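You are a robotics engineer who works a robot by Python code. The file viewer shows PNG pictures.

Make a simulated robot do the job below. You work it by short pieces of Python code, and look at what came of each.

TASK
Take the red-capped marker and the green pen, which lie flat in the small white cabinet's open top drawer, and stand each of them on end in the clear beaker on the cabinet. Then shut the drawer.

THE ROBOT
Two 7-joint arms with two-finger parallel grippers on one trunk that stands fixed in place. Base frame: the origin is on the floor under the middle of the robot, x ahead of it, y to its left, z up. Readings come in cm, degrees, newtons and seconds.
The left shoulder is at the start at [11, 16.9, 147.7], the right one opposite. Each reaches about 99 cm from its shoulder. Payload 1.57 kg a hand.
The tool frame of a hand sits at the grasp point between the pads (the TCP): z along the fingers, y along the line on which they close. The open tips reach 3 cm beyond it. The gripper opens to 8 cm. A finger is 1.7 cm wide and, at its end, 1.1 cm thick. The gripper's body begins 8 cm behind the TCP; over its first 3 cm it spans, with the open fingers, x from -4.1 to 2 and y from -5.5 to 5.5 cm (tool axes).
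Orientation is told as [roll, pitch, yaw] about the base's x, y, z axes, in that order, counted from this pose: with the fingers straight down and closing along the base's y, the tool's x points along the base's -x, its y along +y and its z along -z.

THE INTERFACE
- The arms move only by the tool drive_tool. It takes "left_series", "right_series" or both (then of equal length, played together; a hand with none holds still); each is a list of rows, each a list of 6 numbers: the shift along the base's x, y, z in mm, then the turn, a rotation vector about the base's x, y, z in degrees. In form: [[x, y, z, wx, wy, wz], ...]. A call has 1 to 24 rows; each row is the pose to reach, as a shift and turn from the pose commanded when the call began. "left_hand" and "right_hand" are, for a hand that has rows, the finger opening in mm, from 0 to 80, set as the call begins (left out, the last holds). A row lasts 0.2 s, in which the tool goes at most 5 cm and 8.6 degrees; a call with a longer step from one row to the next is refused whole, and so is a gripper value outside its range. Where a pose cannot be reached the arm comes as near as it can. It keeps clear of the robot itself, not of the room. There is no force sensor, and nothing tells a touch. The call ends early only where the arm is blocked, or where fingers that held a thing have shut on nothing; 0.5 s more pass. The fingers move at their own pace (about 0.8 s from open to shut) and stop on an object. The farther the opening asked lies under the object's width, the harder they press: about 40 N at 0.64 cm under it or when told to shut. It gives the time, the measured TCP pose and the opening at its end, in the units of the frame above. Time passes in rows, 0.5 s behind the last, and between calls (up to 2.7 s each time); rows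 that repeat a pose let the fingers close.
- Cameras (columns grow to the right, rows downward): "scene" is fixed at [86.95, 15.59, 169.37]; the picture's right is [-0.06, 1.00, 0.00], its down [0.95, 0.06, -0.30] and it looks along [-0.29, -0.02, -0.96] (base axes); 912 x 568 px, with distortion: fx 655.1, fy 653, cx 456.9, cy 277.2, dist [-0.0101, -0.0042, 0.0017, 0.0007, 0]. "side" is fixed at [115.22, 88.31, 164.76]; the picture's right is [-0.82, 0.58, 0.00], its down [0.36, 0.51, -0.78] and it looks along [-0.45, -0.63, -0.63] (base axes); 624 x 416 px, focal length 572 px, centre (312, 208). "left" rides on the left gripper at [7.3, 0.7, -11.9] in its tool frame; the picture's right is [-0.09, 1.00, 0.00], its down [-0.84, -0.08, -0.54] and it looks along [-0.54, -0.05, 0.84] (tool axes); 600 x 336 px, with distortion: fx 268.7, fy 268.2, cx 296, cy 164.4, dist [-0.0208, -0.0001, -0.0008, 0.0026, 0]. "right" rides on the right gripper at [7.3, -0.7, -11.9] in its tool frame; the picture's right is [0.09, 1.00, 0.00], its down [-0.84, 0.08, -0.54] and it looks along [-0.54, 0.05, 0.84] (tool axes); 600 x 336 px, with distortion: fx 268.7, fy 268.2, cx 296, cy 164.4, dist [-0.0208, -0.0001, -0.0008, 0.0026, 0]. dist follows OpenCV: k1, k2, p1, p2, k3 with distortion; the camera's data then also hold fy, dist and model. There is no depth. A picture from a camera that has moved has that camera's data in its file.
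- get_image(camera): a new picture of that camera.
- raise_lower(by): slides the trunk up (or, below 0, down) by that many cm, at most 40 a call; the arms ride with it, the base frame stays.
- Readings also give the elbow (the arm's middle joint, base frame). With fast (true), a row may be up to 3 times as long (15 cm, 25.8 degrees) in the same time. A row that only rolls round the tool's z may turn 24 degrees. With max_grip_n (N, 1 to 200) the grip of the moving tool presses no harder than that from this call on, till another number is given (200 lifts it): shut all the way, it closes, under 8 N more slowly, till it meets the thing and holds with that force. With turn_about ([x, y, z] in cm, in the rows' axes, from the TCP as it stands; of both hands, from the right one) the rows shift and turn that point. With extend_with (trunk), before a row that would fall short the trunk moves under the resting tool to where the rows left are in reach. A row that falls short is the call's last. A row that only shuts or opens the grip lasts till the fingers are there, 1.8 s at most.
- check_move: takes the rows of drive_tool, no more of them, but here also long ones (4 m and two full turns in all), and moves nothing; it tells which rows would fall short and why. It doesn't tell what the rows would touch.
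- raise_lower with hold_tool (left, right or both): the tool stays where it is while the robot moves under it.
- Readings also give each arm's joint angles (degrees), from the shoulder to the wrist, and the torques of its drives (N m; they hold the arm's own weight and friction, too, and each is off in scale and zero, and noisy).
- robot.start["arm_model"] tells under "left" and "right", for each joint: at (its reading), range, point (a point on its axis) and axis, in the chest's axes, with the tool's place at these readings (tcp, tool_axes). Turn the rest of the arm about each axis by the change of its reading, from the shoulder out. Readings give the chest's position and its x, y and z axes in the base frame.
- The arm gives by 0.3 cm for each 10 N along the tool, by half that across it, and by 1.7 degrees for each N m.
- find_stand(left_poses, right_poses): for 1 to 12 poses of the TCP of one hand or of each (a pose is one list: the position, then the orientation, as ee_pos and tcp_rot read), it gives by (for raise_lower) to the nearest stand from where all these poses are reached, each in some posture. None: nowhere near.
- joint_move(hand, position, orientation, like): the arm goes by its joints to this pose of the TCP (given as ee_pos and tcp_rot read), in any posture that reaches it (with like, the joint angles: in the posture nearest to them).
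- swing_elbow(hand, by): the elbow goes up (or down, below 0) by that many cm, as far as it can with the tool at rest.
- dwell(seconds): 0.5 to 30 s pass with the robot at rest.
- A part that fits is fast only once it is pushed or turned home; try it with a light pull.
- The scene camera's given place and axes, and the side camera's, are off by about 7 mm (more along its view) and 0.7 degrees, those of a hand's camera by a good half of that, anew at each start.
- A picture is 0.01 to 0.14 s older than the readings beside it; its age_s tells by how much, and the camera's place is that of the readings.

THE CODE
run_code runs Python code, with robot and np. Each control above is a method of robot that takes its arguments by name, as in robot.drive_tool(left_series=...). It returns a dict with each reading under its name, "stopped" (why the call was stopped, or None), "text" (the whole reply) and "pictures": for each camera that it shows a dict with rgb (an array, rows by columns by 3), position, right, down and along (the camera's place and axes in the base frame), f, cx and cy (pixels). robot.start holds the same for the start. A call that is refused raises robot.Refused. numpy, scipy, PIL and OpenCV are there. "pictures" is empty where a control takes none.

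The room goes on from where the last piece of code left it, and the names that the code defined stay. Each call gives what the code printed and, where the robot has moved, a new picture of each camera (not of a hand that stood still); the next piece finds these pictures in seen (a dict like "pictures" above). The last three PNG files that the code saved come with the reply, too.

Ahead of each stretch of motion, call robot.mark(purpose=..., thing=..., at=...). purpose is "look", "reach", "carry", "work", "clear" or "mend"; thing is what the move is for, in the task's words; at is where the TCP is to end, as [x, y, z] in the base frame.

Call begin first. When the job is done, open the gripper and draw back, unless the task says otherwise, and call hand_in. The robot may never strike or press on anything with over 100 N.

Request:
begin()

```text
The code runs in /workdir/runs/start0.
time: 0.0
left_ee_pos: [60.67, 37.46, 122.03]
left_tcp_rot: [-0.2, 0.0, 0.1]
left_gripper_width: 8.0
left_joint angles: [73.3, 37.3, -31.0, 5.1, 22.2, -39.6, -1.8]
left_joint torques: [0.23, 10.57, 2.53, 3.02, -0.13, 0.01, -0.15]
left_elbow: [41.01, 36.79, 143.86]
right_ee_pos: [70.29, -11.61, 114.2]
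right_tcp_rot: [0.0, 0.0, 0.0]
right_gripper_width: 8.01
right_joint angles: [23.9, 32.3, -19.2, 4.1, 4.7, -37.3, 16.2]
right_joint torques: [1.34, 12.59, -0.06, 2.53, -0.01, -0.2, -0.03]
right_elbow: [51.27, -17.34, 137.89]
trunk travel left (down, up): [-79.1, 9.9]
chest position: [0.49, 0.12, 139.18]
chest axes: [[1.0, 0.0002, -0.0033], [-0.0002, 1.0, -0.0007], [0.0033, 0.0007, 1.0]]
at 0 s; pictures: scene, right, left, side
```

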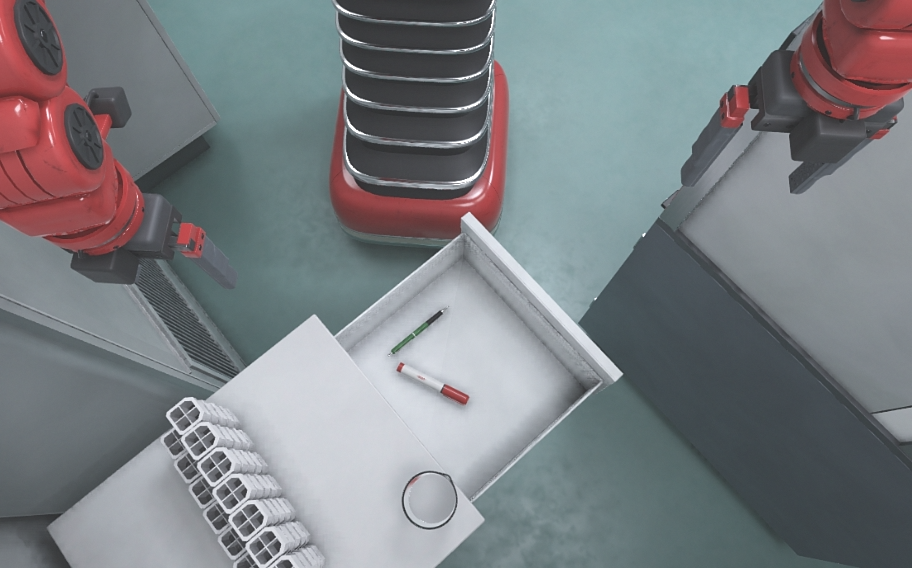

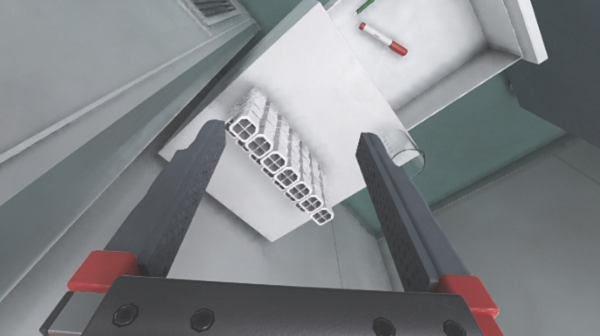

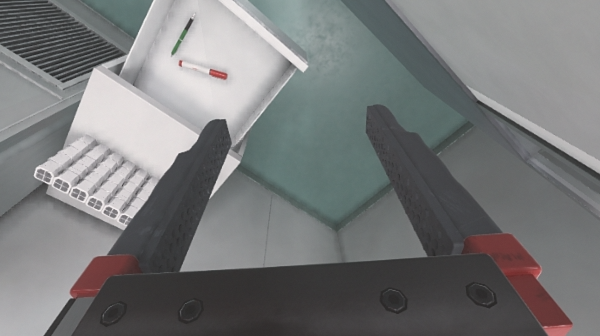

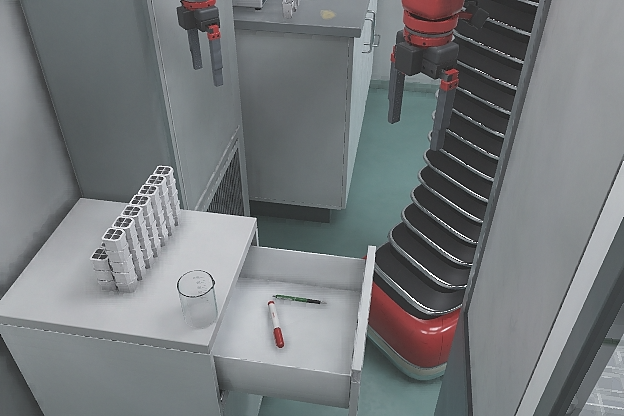

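```python
import cv2, json
from PIL import Image
S=robot.start
print(S.keys())
for k,v in S['pictures'].items():
    print(k,{a:(b if a!='rgb' else b.shape) for a,b in v.items()})
print(S['arm_model'])
def crop(p,x0,y0,x1,y1,s,name):
    im=Image.fromarray(p['rgb'][y0:y1,x0:x1]).resize(((x1-x0)*s,(y1-y0)*s),Image.BICUBIC); im.save(name)
P0=S['pictures']
crop(P0['scene'],300,190,640,568,3,'a.png')
crop(P0['side'],160,200,400,416,5,'b.png')
crop(P0['left'],60,0,330,200,4,'c.png')
```

```text
dict_keys(['stopped', 'text', 'time', 'left_ee_pos', 'left_tcp_rot', 'left_gripper_width', 'left_joint angles', 'left_joint torques', 'left_elbow', 'right_ee_pos', 'right_tcp_rot', 'right_gripper_width', 'right_joint angles', 'right_joint torques', 'right_elbow', 'trunk travel left (down, up)', 'chest position', 'chest axes', 'pictures', 'arm_model'])
scene {'position': array([ 86.95,  15.59, 169.37]), 'right': array([-0.0641,  0.9979,  0.    ]), 'down': array([ 0.9535,  0.0613, -0.2951]), 'along': array([-0.2945, -0.0189, -0.9555]), 'f': 655.1, 'cx': 456.9, 'cy': 277.2, 'fy': 653.0, 'dist': array([-0.0101, -0.0042,  0.0017,  0.0007,  0.    ]), 'model': 'radial', 'age_s': 0.027, 'rgb': (568, 912, 3)}
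right {'position': array([ 63.02, -12.33, 126.16]), 'right': array([-9.100e-02,  9.958e-01, -9.000e-04]), 'down': array([0.8375, 0.077 , 0.5411]), 'along': array([ 0.5389,  0.0485, -0.841 ]), 'f': 268.7, 'cx': 296.0, 'cy': 164.4, 'fy': 268.2, 'dist': array([-0.0208, -0.0001, -0.0008,  0.0026,  0.    ]), 'model': 'radial', 'age_s': 0.038, 'rgb': (336, 600, 3)}
left {'position': array([ 53.3 ,  38.25, 133.99]), 'right': array([ 0.0918,  0.9958, -0.0024]), 'down': array([ 0.8357, -0.0757,  0.5439]), 'along': array([ 0.5415, -0.052 , -0.8391]), 'f': 268.7, 'cx': 296.0, 'cy': 164.4, 'fy': 268.2, 'dist': array([-0.0208, -0.0001, -0.0008,  0.0026,  0.    ]), 'model': 'radial', 'age_s': 0.048, 'rgb': (336, 600, 3)}
side {'position': array([115.22,  88.31, 164.76]), 'right': array([-0.817 ,  0.5767,  0.    ]), 'down': array([ 0.3631,  0.5144, -0.7769]), 'along': array([-0.448 , -0.6347, -0.6296]), 'f': 571.5, 'cx': 312.0, 'cy': 208.0, 'age_s': 0.041, 'rgb': (416, 624, 3)}
{'left': {'at': [73.28, 37.3, -31.03, 5.08, 22.21, -39.6, -1.78], 'range': [[-141.0, 141.0], [-24.0, 37.0], [-36.0, 36.0], [-17.0, 37.0], [-164.0, 164.0], [-39.0, 39.0], [-172.0, 172.0]], 'point': [[10.51, 16.83, 8.6], [13.16, 25.5, -5.99], [18.84, 34.14, -1.98], [40.56, 36.73, 4.88], [45.58, 36.89, 7.7], [59.7, 37.34, 4.92], [59.75, 37.34, -1.08]], 'axis': [[-0.0033, -0.0007, 1.0], [2.8732, -0.863, 0.0089], [-0.2207, -0.7158, 1.8544], [0.8555, -3.6785, -1.3179], [-0.872, -0.0277, -0.4888], [0.0948, -2.9985, 0.0008], [-0.0079, 0.0, 1.0]], 'slides': [False, False, False, False, False, False, False], 'tcp': [59.87, 37.34, -16.58], 'tool_axes': [[-1.0, -0.0006, -0.0079], [-0.0006, 1.0, 0.0], [0.0079, 0.0, -1.0]]}, 'right': {'at': [23.86, 32.33, -19.22, 4.13, 4.69, -37.26, 16.18], 'range': [[-141.0, 141.0], [-24.0,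 37.0], [-36.0, 36.0], [-17.0, 37.0], [-164.0, 164.0], [-39.0, 39.0], [-172.0, 172.0]], 'point': [[10.51, -17.05, 8.58], [18.14, -20.38, -7.23], [29.06, -23.15, -5.83], [50.74, -17.23, -1.12], [55.86, -15.75, 1.05], [69.43, -11.82, -2.95], [69.47, -11.81, -8.95]], 'axis': [[0.0033, 0.0007, -1.0], [-1.2133, -2.7437, -0.006], [0.2291, -0.0969, -1.9845], [0.989, -3.864, 0.3029], [0.8898, 0.2573, 0.377], [0.8334, -2.8819, -0.0002], [0.0059, 0.0018, -1.0]], 'slides': [False, False, False, False, False, False, False], 'tcp': [69.56, -11.78, -24.45], 'tool_axes': [[-1.0, 0.0009, -0.0059], [0.0009, 1.0, 0.0018], [0.0059, 0.0018, -1.0]]}}
at 0 s; pictures: a.png, b.png, c.png
```

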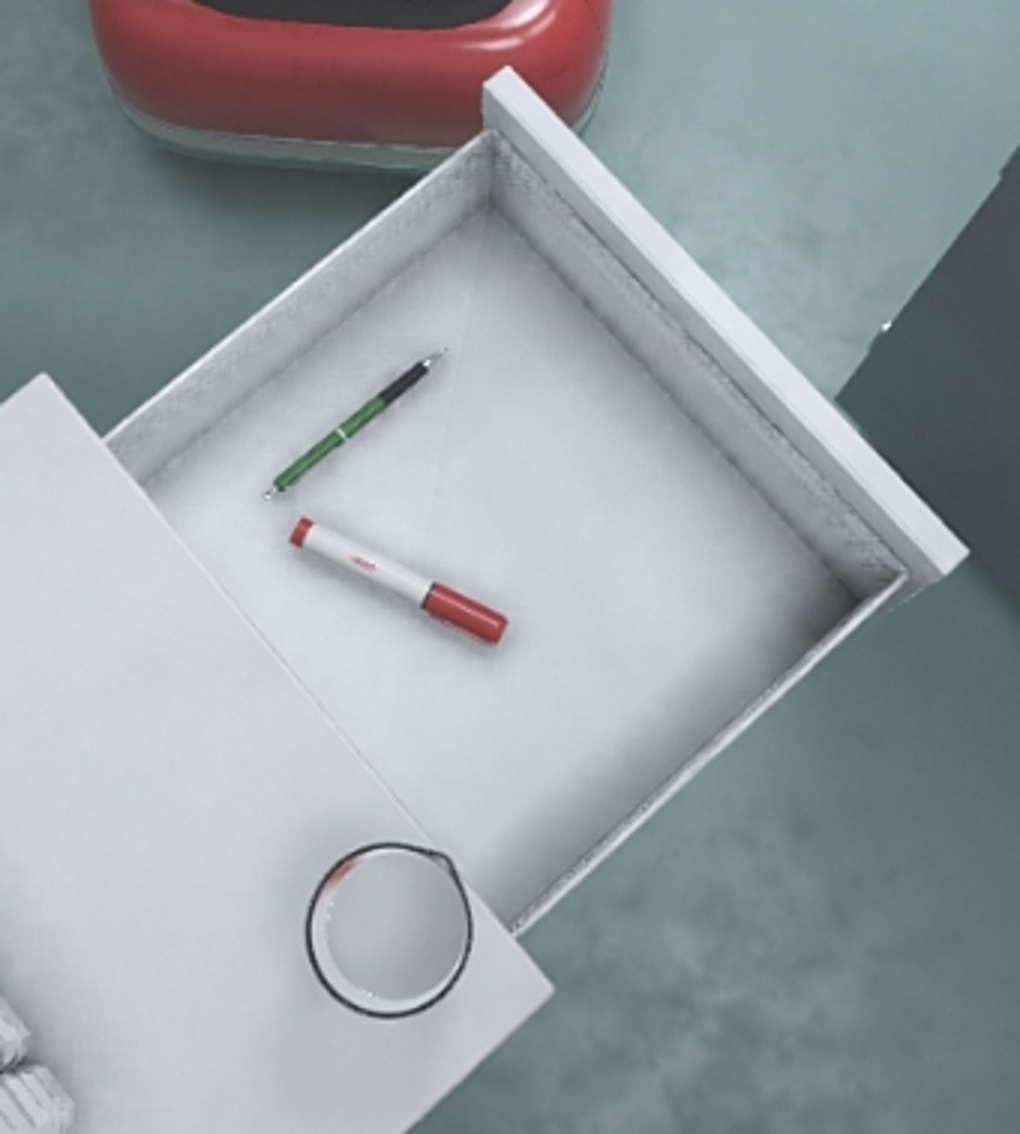

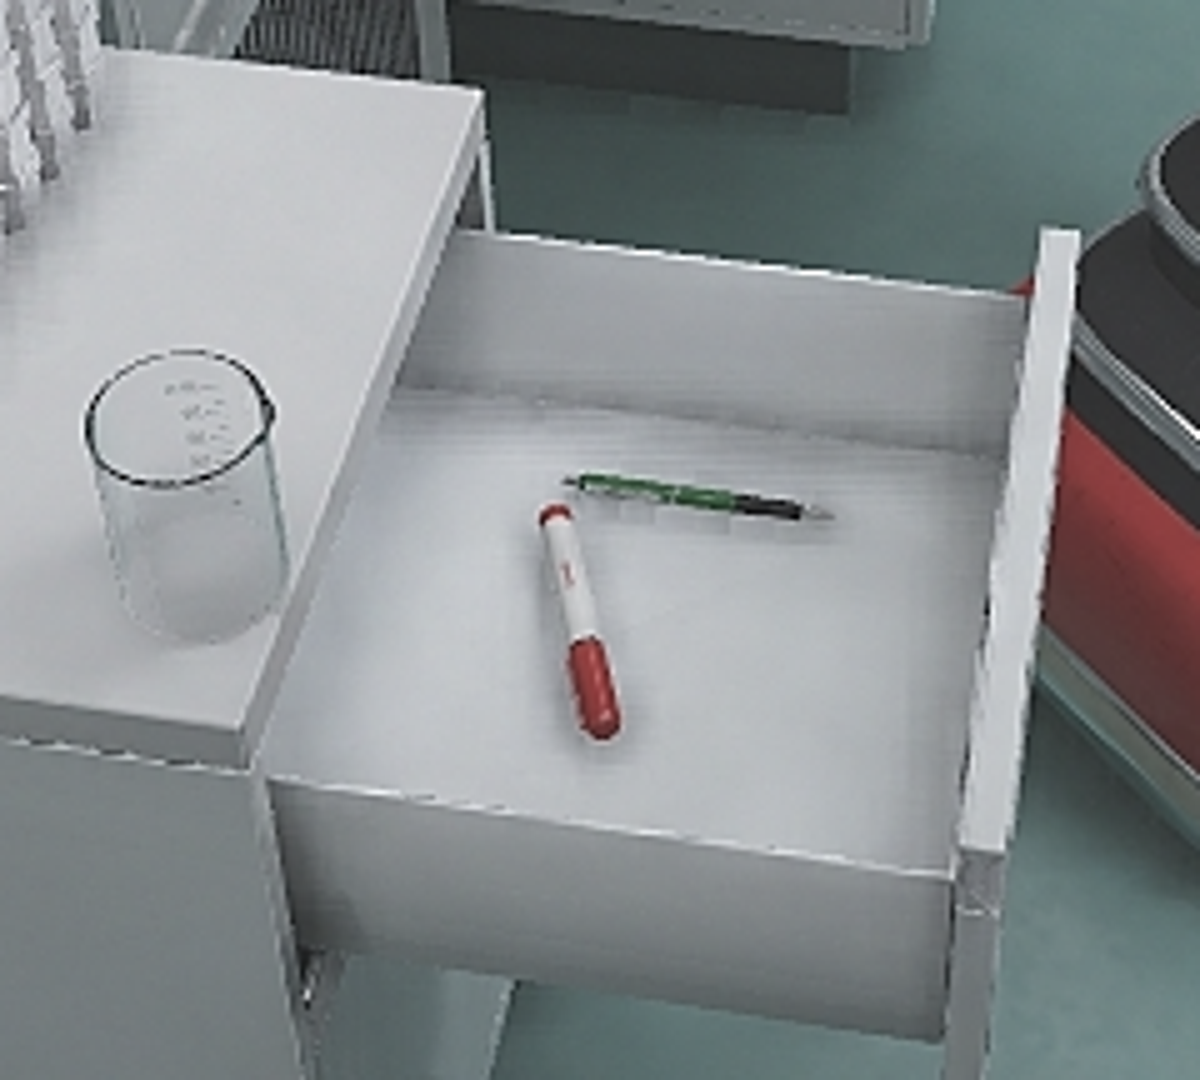

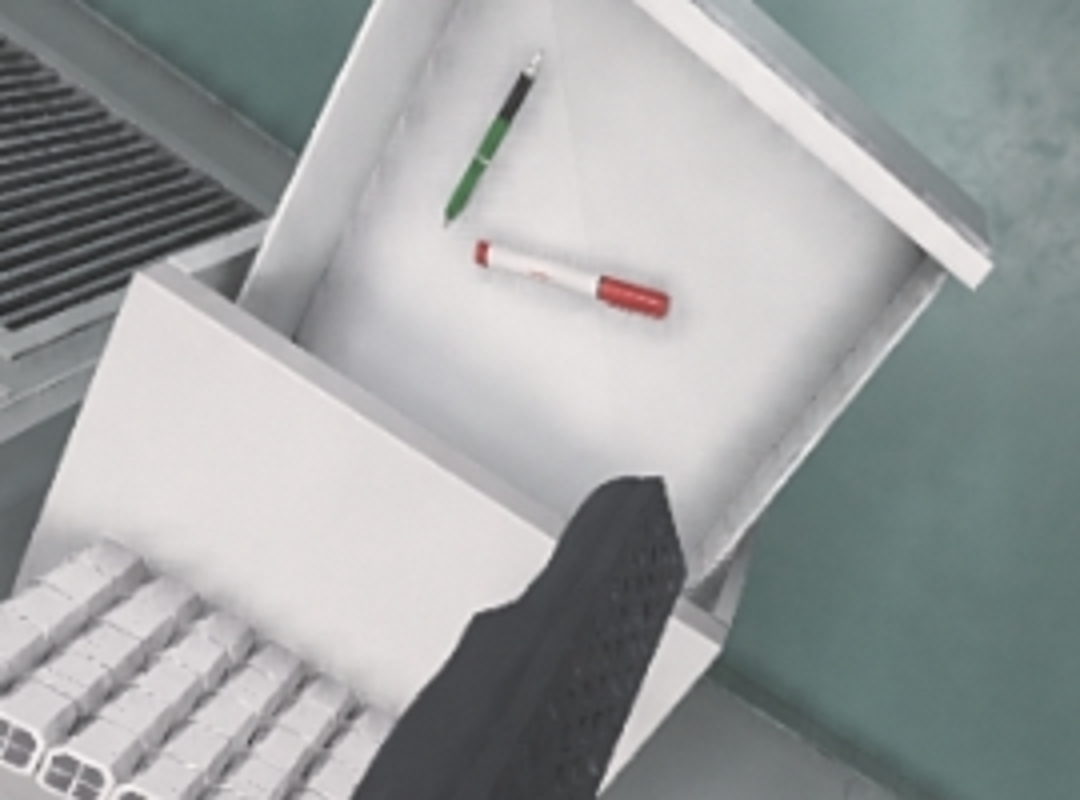

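```python
def ray(p,u,v):
    K=np.array([[p['f'],0,p['cx']],[0,p.get('fy',p['f']),p['cy']],[0,0,1.]])
    d=np.array(p.get('dist',np.zeros(5)),float)
    x,y=cv2.undistortPoints(np.array([[[u,v]]],float),K,d)[0,0]
    r=x*np.array(p['right'])+y*np.array(p['down'])+np.array(p['along'])
    return np.array(p['position'],float), r/np.linalg.norm(r)
def proj(p,X):
    X=np.atleast_2d(np.array(X,float))-np.array(p['position'])
    c=np.stack([X@p['right'],X@p['down'],X@p['along']],1)
    K=np.array([[p['f'],0,p['cx']],[0,p.get('fy',p['f']),p['cy']],[0,0,1.]])
    d=np.array(p.get('dist',np.zeros(5)),float)
    return cv2.projectPoints(c,np.zeros(3),np.zeros(3),K,d)[0][:,0]
def tri(obs):
    A=np.zeros((3,3));b=np.zeros(3);R=[]
    for p,u,v in obs:
        o,r=ray(p,u,v);M=np.eye(3)-np.outer(r,r);A+=M;b+=M@o;R.append((o,M))
    X=np.linalg.solve(A,b)
    return X.round(2),[round(float(np.linalg.norm(M@(X-o))),2) for o,M in R]
def onz(p,u,v,z):
    o,r=ray(p,u,v);return (o+r*(z-o[2])/r[2]).round(2)
sc=lambda X,Y:(P0['scene'],300+X/3,190+Y/3)
sd=lambda X,Y:(P0['side'],160+X/5,200+Y/5)
lf=lambda X,Y:(P0['left'],60+X/4,Y/4)
pts={'pen_tip':[sc(447,348),sd(835,517),lf(541,50)],
'pen_butt':[sc(265,497),sd(562,482),lf(446,226)],
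'pen_ring':[sc(341,434),sd(670,493),lf(484,160)],
'mk_butt':[sc(297,530),sd(554,511),lf(476,253)],
'mk_cap':[sc(504,630),sd(604,733),lf(669,305)],
'mk_joint':[sc(428,595),sd(586,642),lf(600,287)],
'cab_cornerR':[sc(44,372),sd(482,90),lf(137,272)],
'cab_cornerL':[sc(553,990),sd(243,728),lf(723,648)],
'front_R_out':[sc(508,66),sd(1078,231)],
'front_R_in':[sc(485,84),sd(1043,229)],
'front_L_out':[sc(969,551),sd(1004,850),lf(992,266)],
'front_L_in':[sc(945,574),sd(960,847),lf(975,288)],
'beaker_top':[sc(389,930),sd(180,418)],
'beaker_bot':[sc(393,930),sd(207,578)],
'wallL_front':[sc(905,573),sd(952,876)],
'floor_cornerR':[sc(492,205),sd(1003,458)],
}
for k,o in pts.items(): print(k,*tri(o), tri(o[:2])[0])
crop(P0['right'],300,0,560,240,4,'a.png')
```

```text
pen_tip [56.23 11.76 55.05] [1.09, 0.46, 0.99] [57.43 12.42 56.88]
pen_butt [66.1   1.69 54.76] [0.93, 0.54, 0.88] [67.07  2.46 56.66]
pen_ring [62.16  5.89 55.24] [0.9, 0.58, 0.9] [63.2   6.56 57.1 ]
mk_butt [67.96  3.79 55.73] [1.06, 0.47, 0.92] [68.94  4.62 57.65]
mk_cap [72.96 16.21 54.92] [0.92, 0.51, 0.84] [73.78 16.73 56.71]
mk_joint [71.16 11.73 55.63] [1.07, 0.55, 0.92] [72.08 12.36 57.6 ]
cab_cornerR [63.8  -7.88 73.32] [0.85, 0.53, 0.8] [64.78 -6.93 74.95]
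cab_cornerL [91.46 19.45 72.66] [0.73, 0.45, 0.61] [91.81 19.78 73.93]
front_R_out [45.35 15.08 71.71] [0.36, 0.36] [45.35 15.08 71.71]
front_R_in [46.47 13.89 71.56] [0.31, 0.31] [46.47 13.89 71.56]
front_L_out [69.02 39.52 69.55] [1.01, 0.45, 0.8] [69.84 39.7  70.99]
front_L_in [70.24 38.37 69.36] [0.99, 0.48, 0.82] [71.05 38.52 70.82]
beaker_top [89.46 12.45 83.6 ] [0.21, 0.21] [89.46 12.45 83.6 ]
beaker_bot [89.64 12.33 74.14] [0.32, 0.32] [89.64 12.33 74.14]
wallL_front [70.45 37.37 67.01] [0.48, 0.48] [70.45 37.37 67.01]
floor_cornerR [48.49 14.54 57.41] [0.31, 0.31] [48.49 14.54 57.41]
at 0 s; pictures: a.png
```

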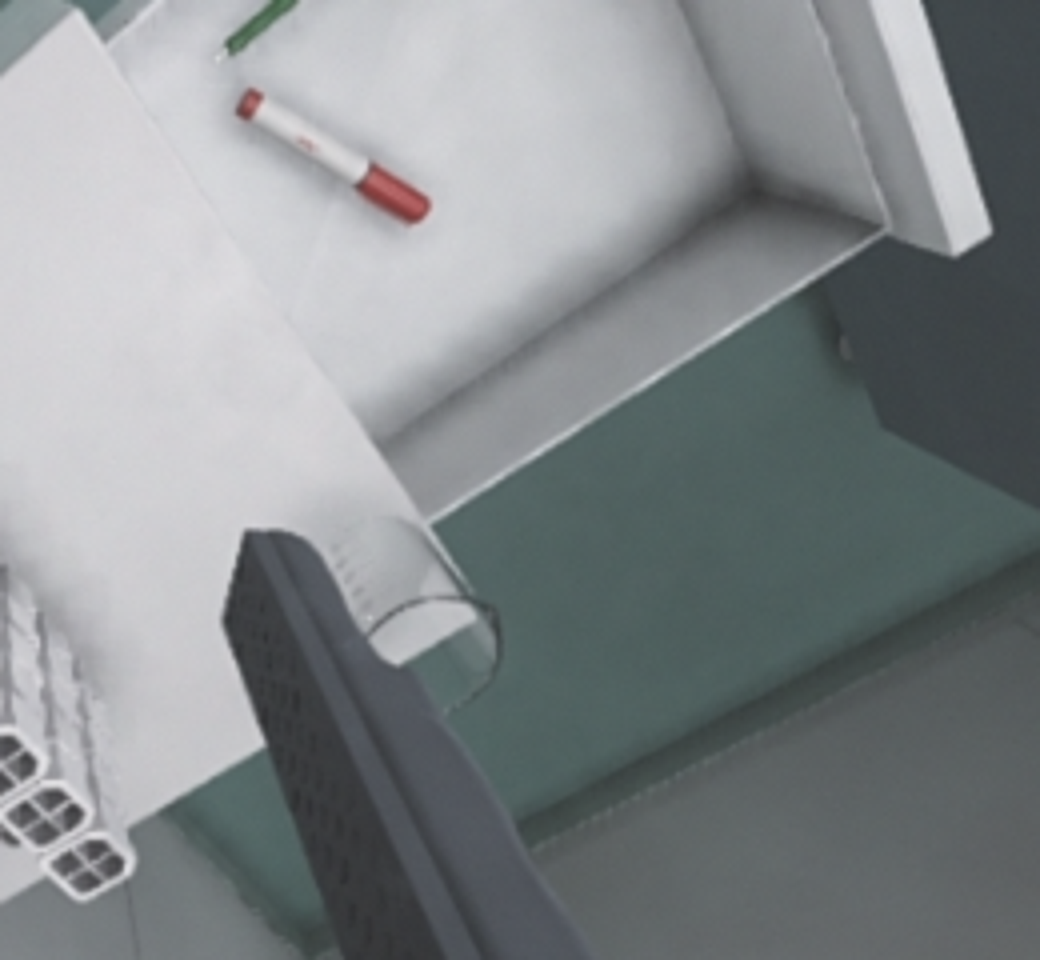

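```python
from scipy.optimize import least_squares
from scipy.spatial.transform import Rotation as Rot
rt=lambda X,Y:(P0['right'],300+X/4,Y/4)
pts['pen_butt'].append(rt(217,61))
pts['mk_butt'].append(rt(243,101))
pts['mk_cap'].append(rt(425,213))
pts['mk_joint'].append(rt(364,177))
pts['cab_cornerR'].append(rt(72,8))
pts['front_L_out'].append(rt(993,233))
pts['front_L_in'].append(rt(955,256))
pts['wallL_front'].append(rt(887,230))
pts['wallL_front'].append(lf(944,273))
pts['beaker_spout']=[sc(447,857),sd(272,412),rt(497,615)]
for n,p in P0.items(): p['name']=n
def corr(p,d):
    # d: 3 shift in cam axes(cm), 3 rotvec in cam axes (deg)
    Rm=np.stack([p['right'],p['down'],p['along']],1)
    q=dict(p); q['position']=np.array(p['position'])+Rm@d[:3]
    R2=Rm@Rot.from_rotvec(np.radians(d[3:6])).as_matrix()
    q['right'],q['down'],q['along']=R2[:,0],R2[:,1],R2[:,2]
    return q
cams=['scene','side','left','right']
def BA(pts,level=(),sig=0.7):
    names=list(pts)
    x0=np.concatenate([np.zeros(24)]+[tri(pts[k])[0] for k in names])
    def f(x):
        r=[]
        D={c:x[6*i:6*i+6] for i,c in enumerate(cams)}
        X={k:x[24+3*i:27+3*i] for i,k in enumerate(names)}
        for c in cams:
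            s=1 if c in('scene','side') else .6
            r+=list(D[c]/(s*np.array([.4,.4,.7,.45,.45,.45])))
        for k in names:
            for p,u,v in pts[k]:
                r+=list((proj(corr(p,D[p['name']]),X[k])[0]-[u,v])/sig)
        for a,b in level: r.append((X[a][2]-X[b][2])/0.1)
        return np.array(r)
    s=least_squares(f,x0,loss='soft_l1')
    x=s.x
    cov=np.linalg.inv(s.jac.T@s.jac)
    D={c:x[6*i:6*i+6] for i,c in enumerate(cams)}
    X={k:x[24+3*i:27+3*i] for i,k in enumerate(names)}
    for c in cams: print(c,D[c].round(2))
    for i,k in enumerate(names):
        print(k,X[k].round(2),np.sqrt(np.diag(cov))[24+3*i:27+3*i].round(2),[round(float(np.linalg.norm(proj(corr(p,D[p['name']]),X[k])[0]-[u,v])),1) for p,u,v in pts[k]])
    return D,X
lev=[('cab_cornerR','cab_cornerL'),('front_R_out','front_L_out'),('front_R_in','front_L_in'),('front_R_in','front_R_out'),('pen_tip','pen_butt'),('mk_butt','mk_cap'),('beaker_bot','cab_cornerL')]
D,X=BA(pts,lev)
```

```text
scene [-0.18 -0.14 -0.45  0.39 -0.26 -0.5 ]
side [-0.19  0.01 -0.1  -0.31  0.14 -0.04]
left [ 0.02  0.08  0.24 -0.34  0.08  0.01]
right [ 0.1  -0.14 -0.08  0.08 -0.02 -0.23]
pen_tip [56.01 11.43 53.92] [0.41 0.33 0.79] [0.2, 0.1, 0.3]
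pen_butt [66.01  1.42 53.92] [0.39 0.35 0.79] [0.4, 0.4, 0.1, 0.7]
pen_ring [62.01  5.56 54.23] [0.4  0.35 0.82] [0.5, 0.6, 0.4]
mk_butt [67.88  3.44 54.53] [0.38 0.33 0.77] [0.6, 0.5, 0.6, 0.2]
mk_cap [72.94 16.15 54.5 ] [0.38 0.31 0.76] [0.4, 0.8, 0.3, 0.1]
mk_joint [71.18 11.59 54.96] [0.38 0.31 0.76] [0.5, 0.3, 0.6, 0.2]
cab_cornerR [63.73 -8.48 72.32] [0.34 0.33 0.59] [0.6, 0.2, 0.1, 0.6]
cab_cornerL [91.49 19.45 72.32] [0.36 0.28 0.59] [0.3, 0.3, 0.5]
front_R_out [43.58 14.08 69.02] [0.42 0.31 0.6 ] [0.2, 0.3]
front_R_in [44.77 12.89 68.99] [0.42 0.31 0.6 ] [0.1, 0.1]
front_L_out [68.87 39.55 69.03] [0.35 0.3  0.6 ] [0.1, 0.2, 0.0, 0.2]
front_L_in [70.14 38.37 68.96] [0.35 0.3  0.6 ] [0.1, 0.2, 0.6, 0.2]
beaker_top [89.16 11.95 82.06] [0.33 0.27 0.55] [0.2, 0.3]
beaker_bot [89.35 11.76 72.33] [0.36 0.29 0.59] [0.5, 1.0]
wallL_front [69.68 37.09 65.23] [0.37 0.31 0.64] [0.4, 1.3, 0.2, 2.1]
floor_cornerR [46.78 13.55 54.41] [0.47 0.35 0.86] [0.1, 0.1]
beaker_spout [86.08 14.13 82.4 ] [0.32 0.26 0.48] [0.4, 0.4, 0.3]
at 0 s; pictures: none, as the robot has not moved
```

```python
C0={c:corr(P0[c],D[c]) for c in cams}
crop(P0['scene'],540,0,912,568,2,'a.png')
crop(P0['scene'],0,200,340,568,3,'b.png')
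crop(P0['side'],0,0,624,416,2,'c.png')
```

```text
at 0 s; pictures: a.png, b.png, c.png
```

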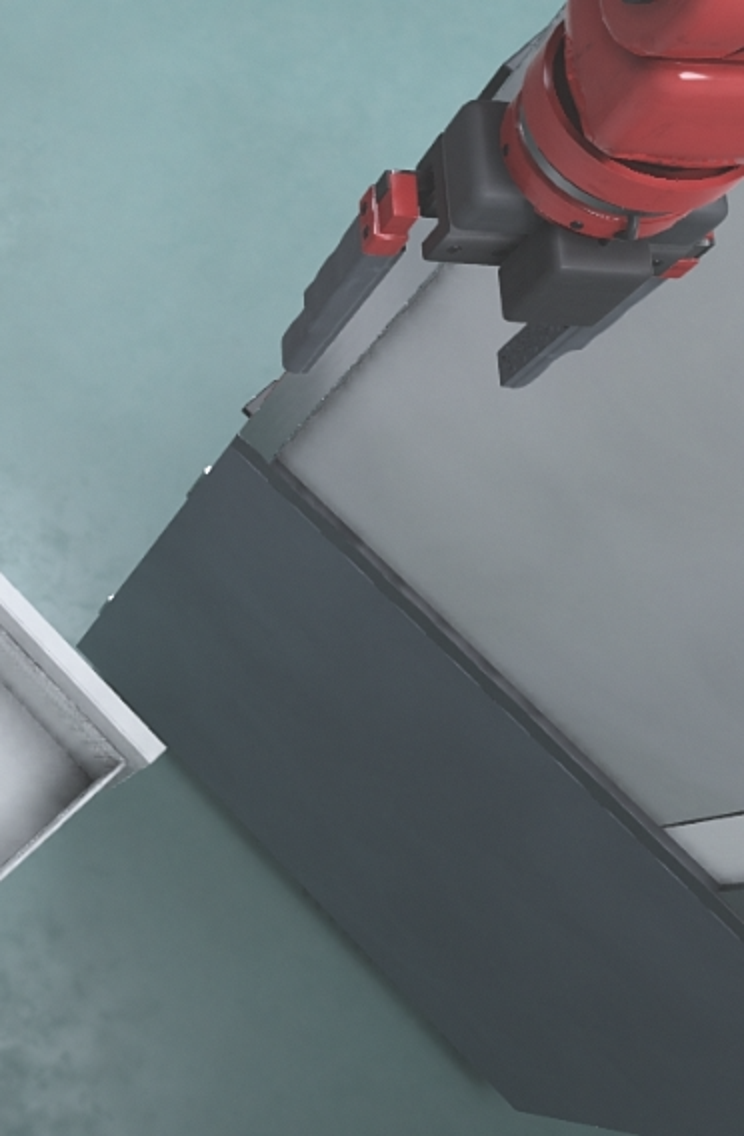

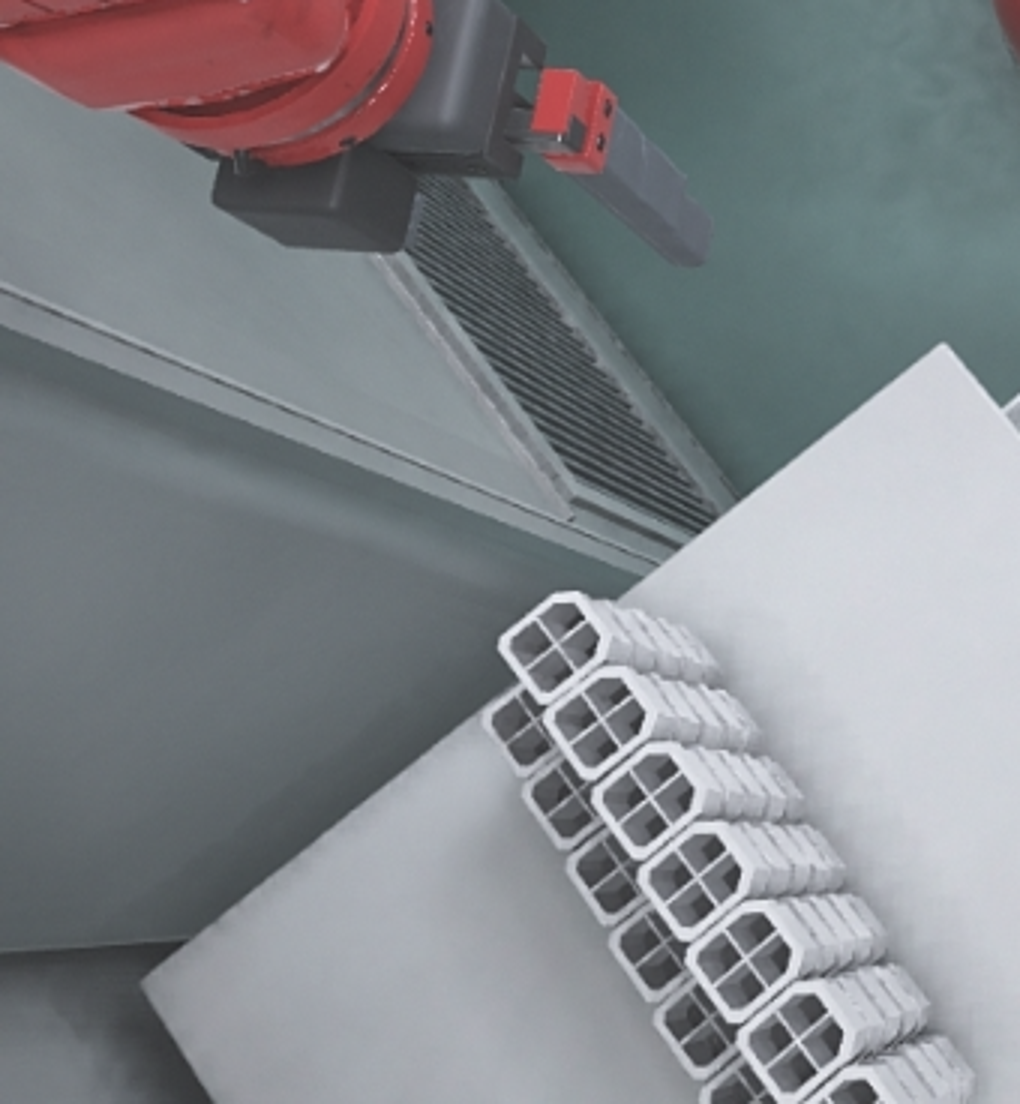

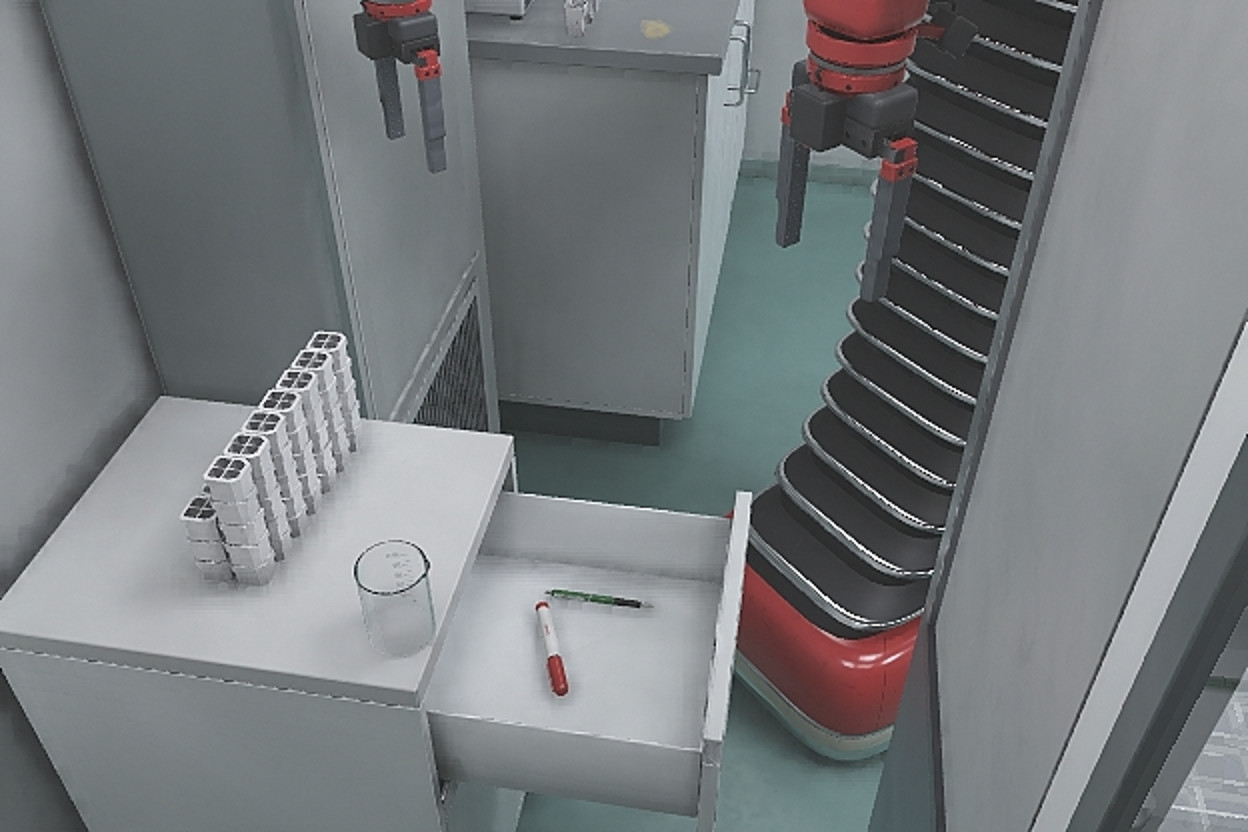

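```python
s_,d_,l_,r_=C0['scene'],C0['side'],C0['left'],C0['right']
U=np.array([0.705,0.709,0]);U/=np.linalg.norm(U);N=np.array([-U[1],U[0],0]);O=X['cab_cornerR']*[1,1,0]
room=lambda p:np.array([(np.array(p)-O)@U,(np.array(p)-O)@N,p[2]]).round(1)
def show(n,o):
    p,e=tri(o);print(n,p,e,'room',room(p))
show('hood corner',[(s_,540+238/2,436/2),(d_,930/2,620/2)])
for uv in [(540+170/2,752/2),(540+515/2,1108/2)]:
    p=onz(s_,*uv,0);print('hood floor',p,room(p))
show('hood frame',[(s_,540+667/2,827/2),(l_,467,88)])
show('rack1',[(s_,553/3,200+647/3),(d_,327/2,341/2),(r_,243,128)])
show('rack7',[(d_,229/2,471/2),(r_,322,215)])
show('rack6',[(s_,793/3,200+1040/3),(d_,246/2,446/2),(r_,311,203)])
show('cab back',[(s_,142/3,200+985/3),(d_,162/2,396/2),(r_,158,153)])
# vertical edges as the crossing of two planes
def vedge(a,b):
    A=[];B=[]
    for p,uvs in (a,b):
        for uv in uvs:
            o,r=ray(p,*uv);n=np.array([-r[1],r[0]]);n/=np.linalg.norm(n);A.append(n);B.append(n@o[:2])
    x=np.linalg.lstsq(np.array(A),np.array(B),rcond=None)[0];return np.r_[x,0]
p=vedge((s_,[(0,200+285/3),(660/3,200+563/3)]),(d_,[(302/2,0),(375/2,415/2)]));print('fridge edge',p,room(p))
p=vedge((s_,[(540+80/2,642/2),(540+238/2,436/2)]),(d_,[(1080/2,0),(925/2,610/2)]));print('hood edge',p,room(p))
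for k in X: print(k,room(X[k]))
for k in ['left_ee_pos','left_elbow','right_ee_pos','right_elbow']: print(k,room(S[k]))
print(room([11,16.9,147.7]),room([11,-16.9,147.7]))
r=robot.check_move(left_series=[[50,-200,-300,0,0,0]]);print(r)
```

```text
hood corner [45.23 43.71 75.08] [0.19, 0.19] room [24.  49.9 75.1]
hood floor [57.07 56.62  0.  ] [41.5 50.6  0. ]
hood floor [97.08 97.88  0.  ] [98.9 51.3  0. ]
hood frame [73.64 71.5  79.11] [0.16, 0.16] room [63.7 49.4 79.1]
rack1 [ 81.33 -18.86  88.02] [0.14, 0.1, 0.06] room [  5.1 -19.8  88. ]
rack7 [98.41 -3.99 87.84] [0.0, 0.0] room [ 27.6 -21.4  87.8]
rack6 [95.59 -6.53 87.93] [0.03, 0.05, 0.08] room [ 23.9 -21.2  87.9]
cab back [ 97.06 -41.47  72.56] [0.17, 0.15, 0.06] room [  0.1 -46.9  72.6]
fridge edge [ 72.68444343 -31.23878086   0.        ] [ -9.8 -22.4   0. ]
hood edge [45.85106856 43.10372122  0.        ] [24. 49.  0.]
pen_tip [ 8.7 19.5 53.9]
pen_butt [ 8.6  5.4 53.9]
pen_ring [ 8.7 11.1 54.2]
mk_butt [11.4  5.5 54.5]
mk_cap [24.  10.8 54.5]
mk_joint [19.5  8.9 55. ]
cab_cornerR [ 0.   0.  72.3]
cab_cornerL [39.4 -0.  72.3]
front_R_out [ 1.8 30.2 69. ]
front_R_in [ 1.8 28.5 69. ]
front_L_out [37.7 30.2 69. ]
front_L_in [37.7 28.5 69. ]
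beaker_top [32.4 -3.6 82.1]
beaker_bot [32.4 -3.9 72.3]
wallL_front [36.5 27.9 65.2]
floor_cornerR [ 3.7 27.6 54.4]
beaker_spout [31.8  0.1 82.4]
left_ee_pos [ 30.4  34.6 122. ]
left_elbow [ 16.1  48.  143.9]
right_ee_pos [  2.4  -6.9 114.2]
right_elbow [-15.1   2.6 137.9]
[-19.2  55.3 147.7] [-43.1  31.5 147.7]
{'stopped': None, 'text': 'left hand would fall short: row 1 (row 1: joint 3, 6 at its end (1 is at the shoulder); short by 25.8 cm and 0.0 degrees; another posture of the arm reaches the last pose; with extend_with the robot looks for a place from which the rows are in reach)', 'left hand would fall short': 'row 1 (row 1: joint 3, 6 at its end (1 is at the shoulder); short by 25.8 cm and 0.0 degrees; another posture of the arm reaches the last pose; with extend_with the robot looks for a place from which the rows are in reach)', 'pictures': {}}
at 0 s; pictures: scene, side
```

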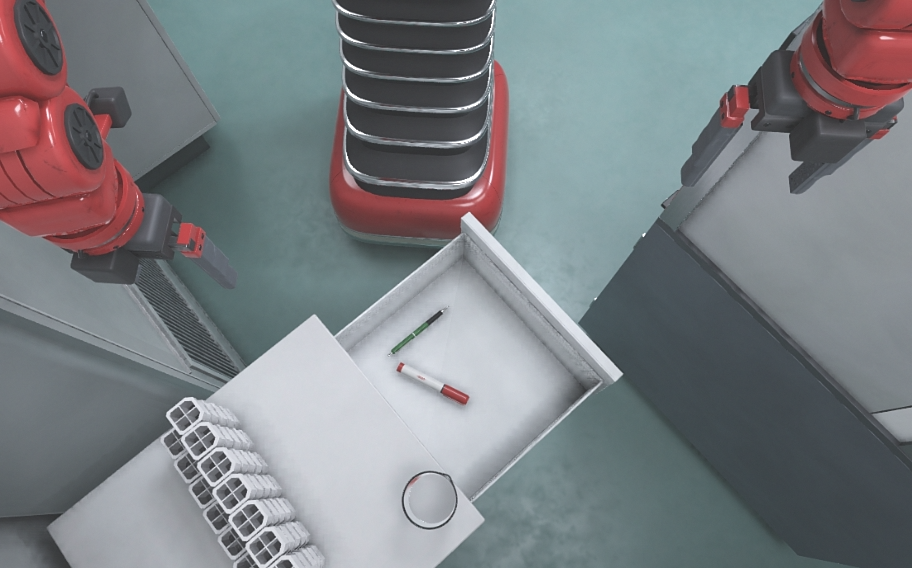

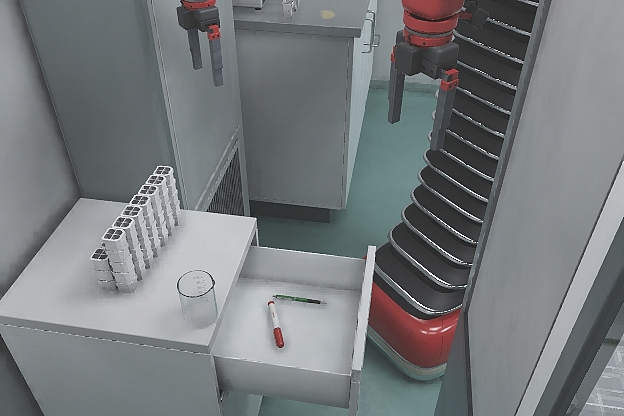

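```python
crop(P0['side'],370,0,500,160,7,'a.png')
crop(P0['scene'],660,30,912,210,5,'b.png')
crop(P0['right'],150,100,450,300,4,'c.png')
L=5.76
def Rx(a): return Rot.from_euler('x',a,degrees=True).as_matrix()
def Ry(a): return Rot.from_euler('y',a,degrees=True).as_matrix()
def Rz(a): return Rot.from_euler('z',a,degrees=True).as_matrix()
def _r(ax,a):
    c,s=np.cos(np.radians(a)),np.sin(np.radians(a))
    return np.array([[1,0,0],[0,c,-s],[0,s,c]]) if ax==0 else np.array([[c,0,s],[0,1,0],[-s,0,c]]) if ax==1 else np.array([[c,-s,0],[s,c,0],[0,0,1]])
R0=np.diag([-1.,1,-1])
def fk(q,hand='right'):
    m=1 if hand=='right' else -1
    p=np.array(S['arm_model'][hand]['point'][0],float);R=_r(2,-m*q[0]);ch=[p];ax=[]
    def adv(l):
        nonlocal p
        p=p-l*R[:,2];ch.append(p)
    adv(8.47)
    for i in range(3): R=R@_r(1,-q[1]);adv(L)
    for i in range(2): R=R@_r(0,-m*q[2]);adv(L)
    for i in range(4): R=R@_r(1,-q[3]);adv(L)
    R=R@_r(2,-m*q[4]);adv(5.46)
    for i in range(3): R=R@_r(1,-q[5]);adv(L if i<2 else 6.0)
    R=R@_r(2,-m*q[6]);adv(15.5)
    return p,R@R0,np.array(ch)
for h in ['right','left']:
    am=S['arm_model'][h];p,R,ch=fk(am['at'],h)
    print(h,p.round(2),am['tcp']);print(R.T.round(3),am['tool_axes']);print(ch.round(1))
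```

```text
right [ 69.47 -11.81 -24.63] [69.56, -11.78, -24.45]
[[-1.     0.001 -0.003]
 [ 0.001  1.     0.001]
 [ 0.003  0.001 -1.   ]] [[-1.0, 0.0009, -0.0059], [0.0009, 1.0, 0.0018], [0.0059, 0.0018, -1.0]]
[[ 10.5 -17.    8.6]
 [ 10.5 -17.    0.1]
 [ 13.3 -18.3  -4.8]
 [ 18.1 -20.4  -7.2]
 [ 23.3 -22.7  -6.5]
 [ 29.  -23.2  -5.9]
 [ 34.6 -21.7  -5.3]
 [ 40.  -20.2  -4.4]
 [ 45.4 -18.7  -3. ]
 [ 50.7 -17.2  -1.2]
 [ 55.9 -15.8   0.9]
 [ 60.7 -14.4   3. ]
 [ 66.1 -12.8   1.4]
 [ 69.4 -11.8  -3.1]
 [ 69.4 -11.8  -9.1]
 [ 69.5 -11.8 -24.6]]
left [ 59.81  37.33 -16.72] [59.87, 37.34, -16.58]
[[-1.    -0.001 -0.005]
 [-0.001  1.    -0.001]
 [ 0.005 -0.001 -1.   ]] [[-1.0, -0.0006, -0.0079], [-0.0006, 1.0, 0.0], [0.0079, 0.0, -1.0]]
[[ 10.5  16.8   8.6]
 [ 10.5  16.8   0.1]
 [ 11.5  20.2  -4.5]
 [ 13.1  25.5  -6. ]
 [ 14.6  30.6  -3.8]
 [ 18.8  34.1  -2. ]
 [ 24.4  35.1  -1. ]
 [ 29.9  35.8   0.5]
 [ 35.3  36.4   2.4]
 [ 40.6  36.7   4.8]
 [ 45.6  36.9   7.6]
 [ 50.4  37.1  10.3]
 [ 56.   37.2   9.2]
 [ 59.7  37.3   4.8]
 [ 59.7  37.3  -1.2]
 [ 59.8  37.3 -16.7]]
at 0 s; pictures: a.png, b.png, c.png
```

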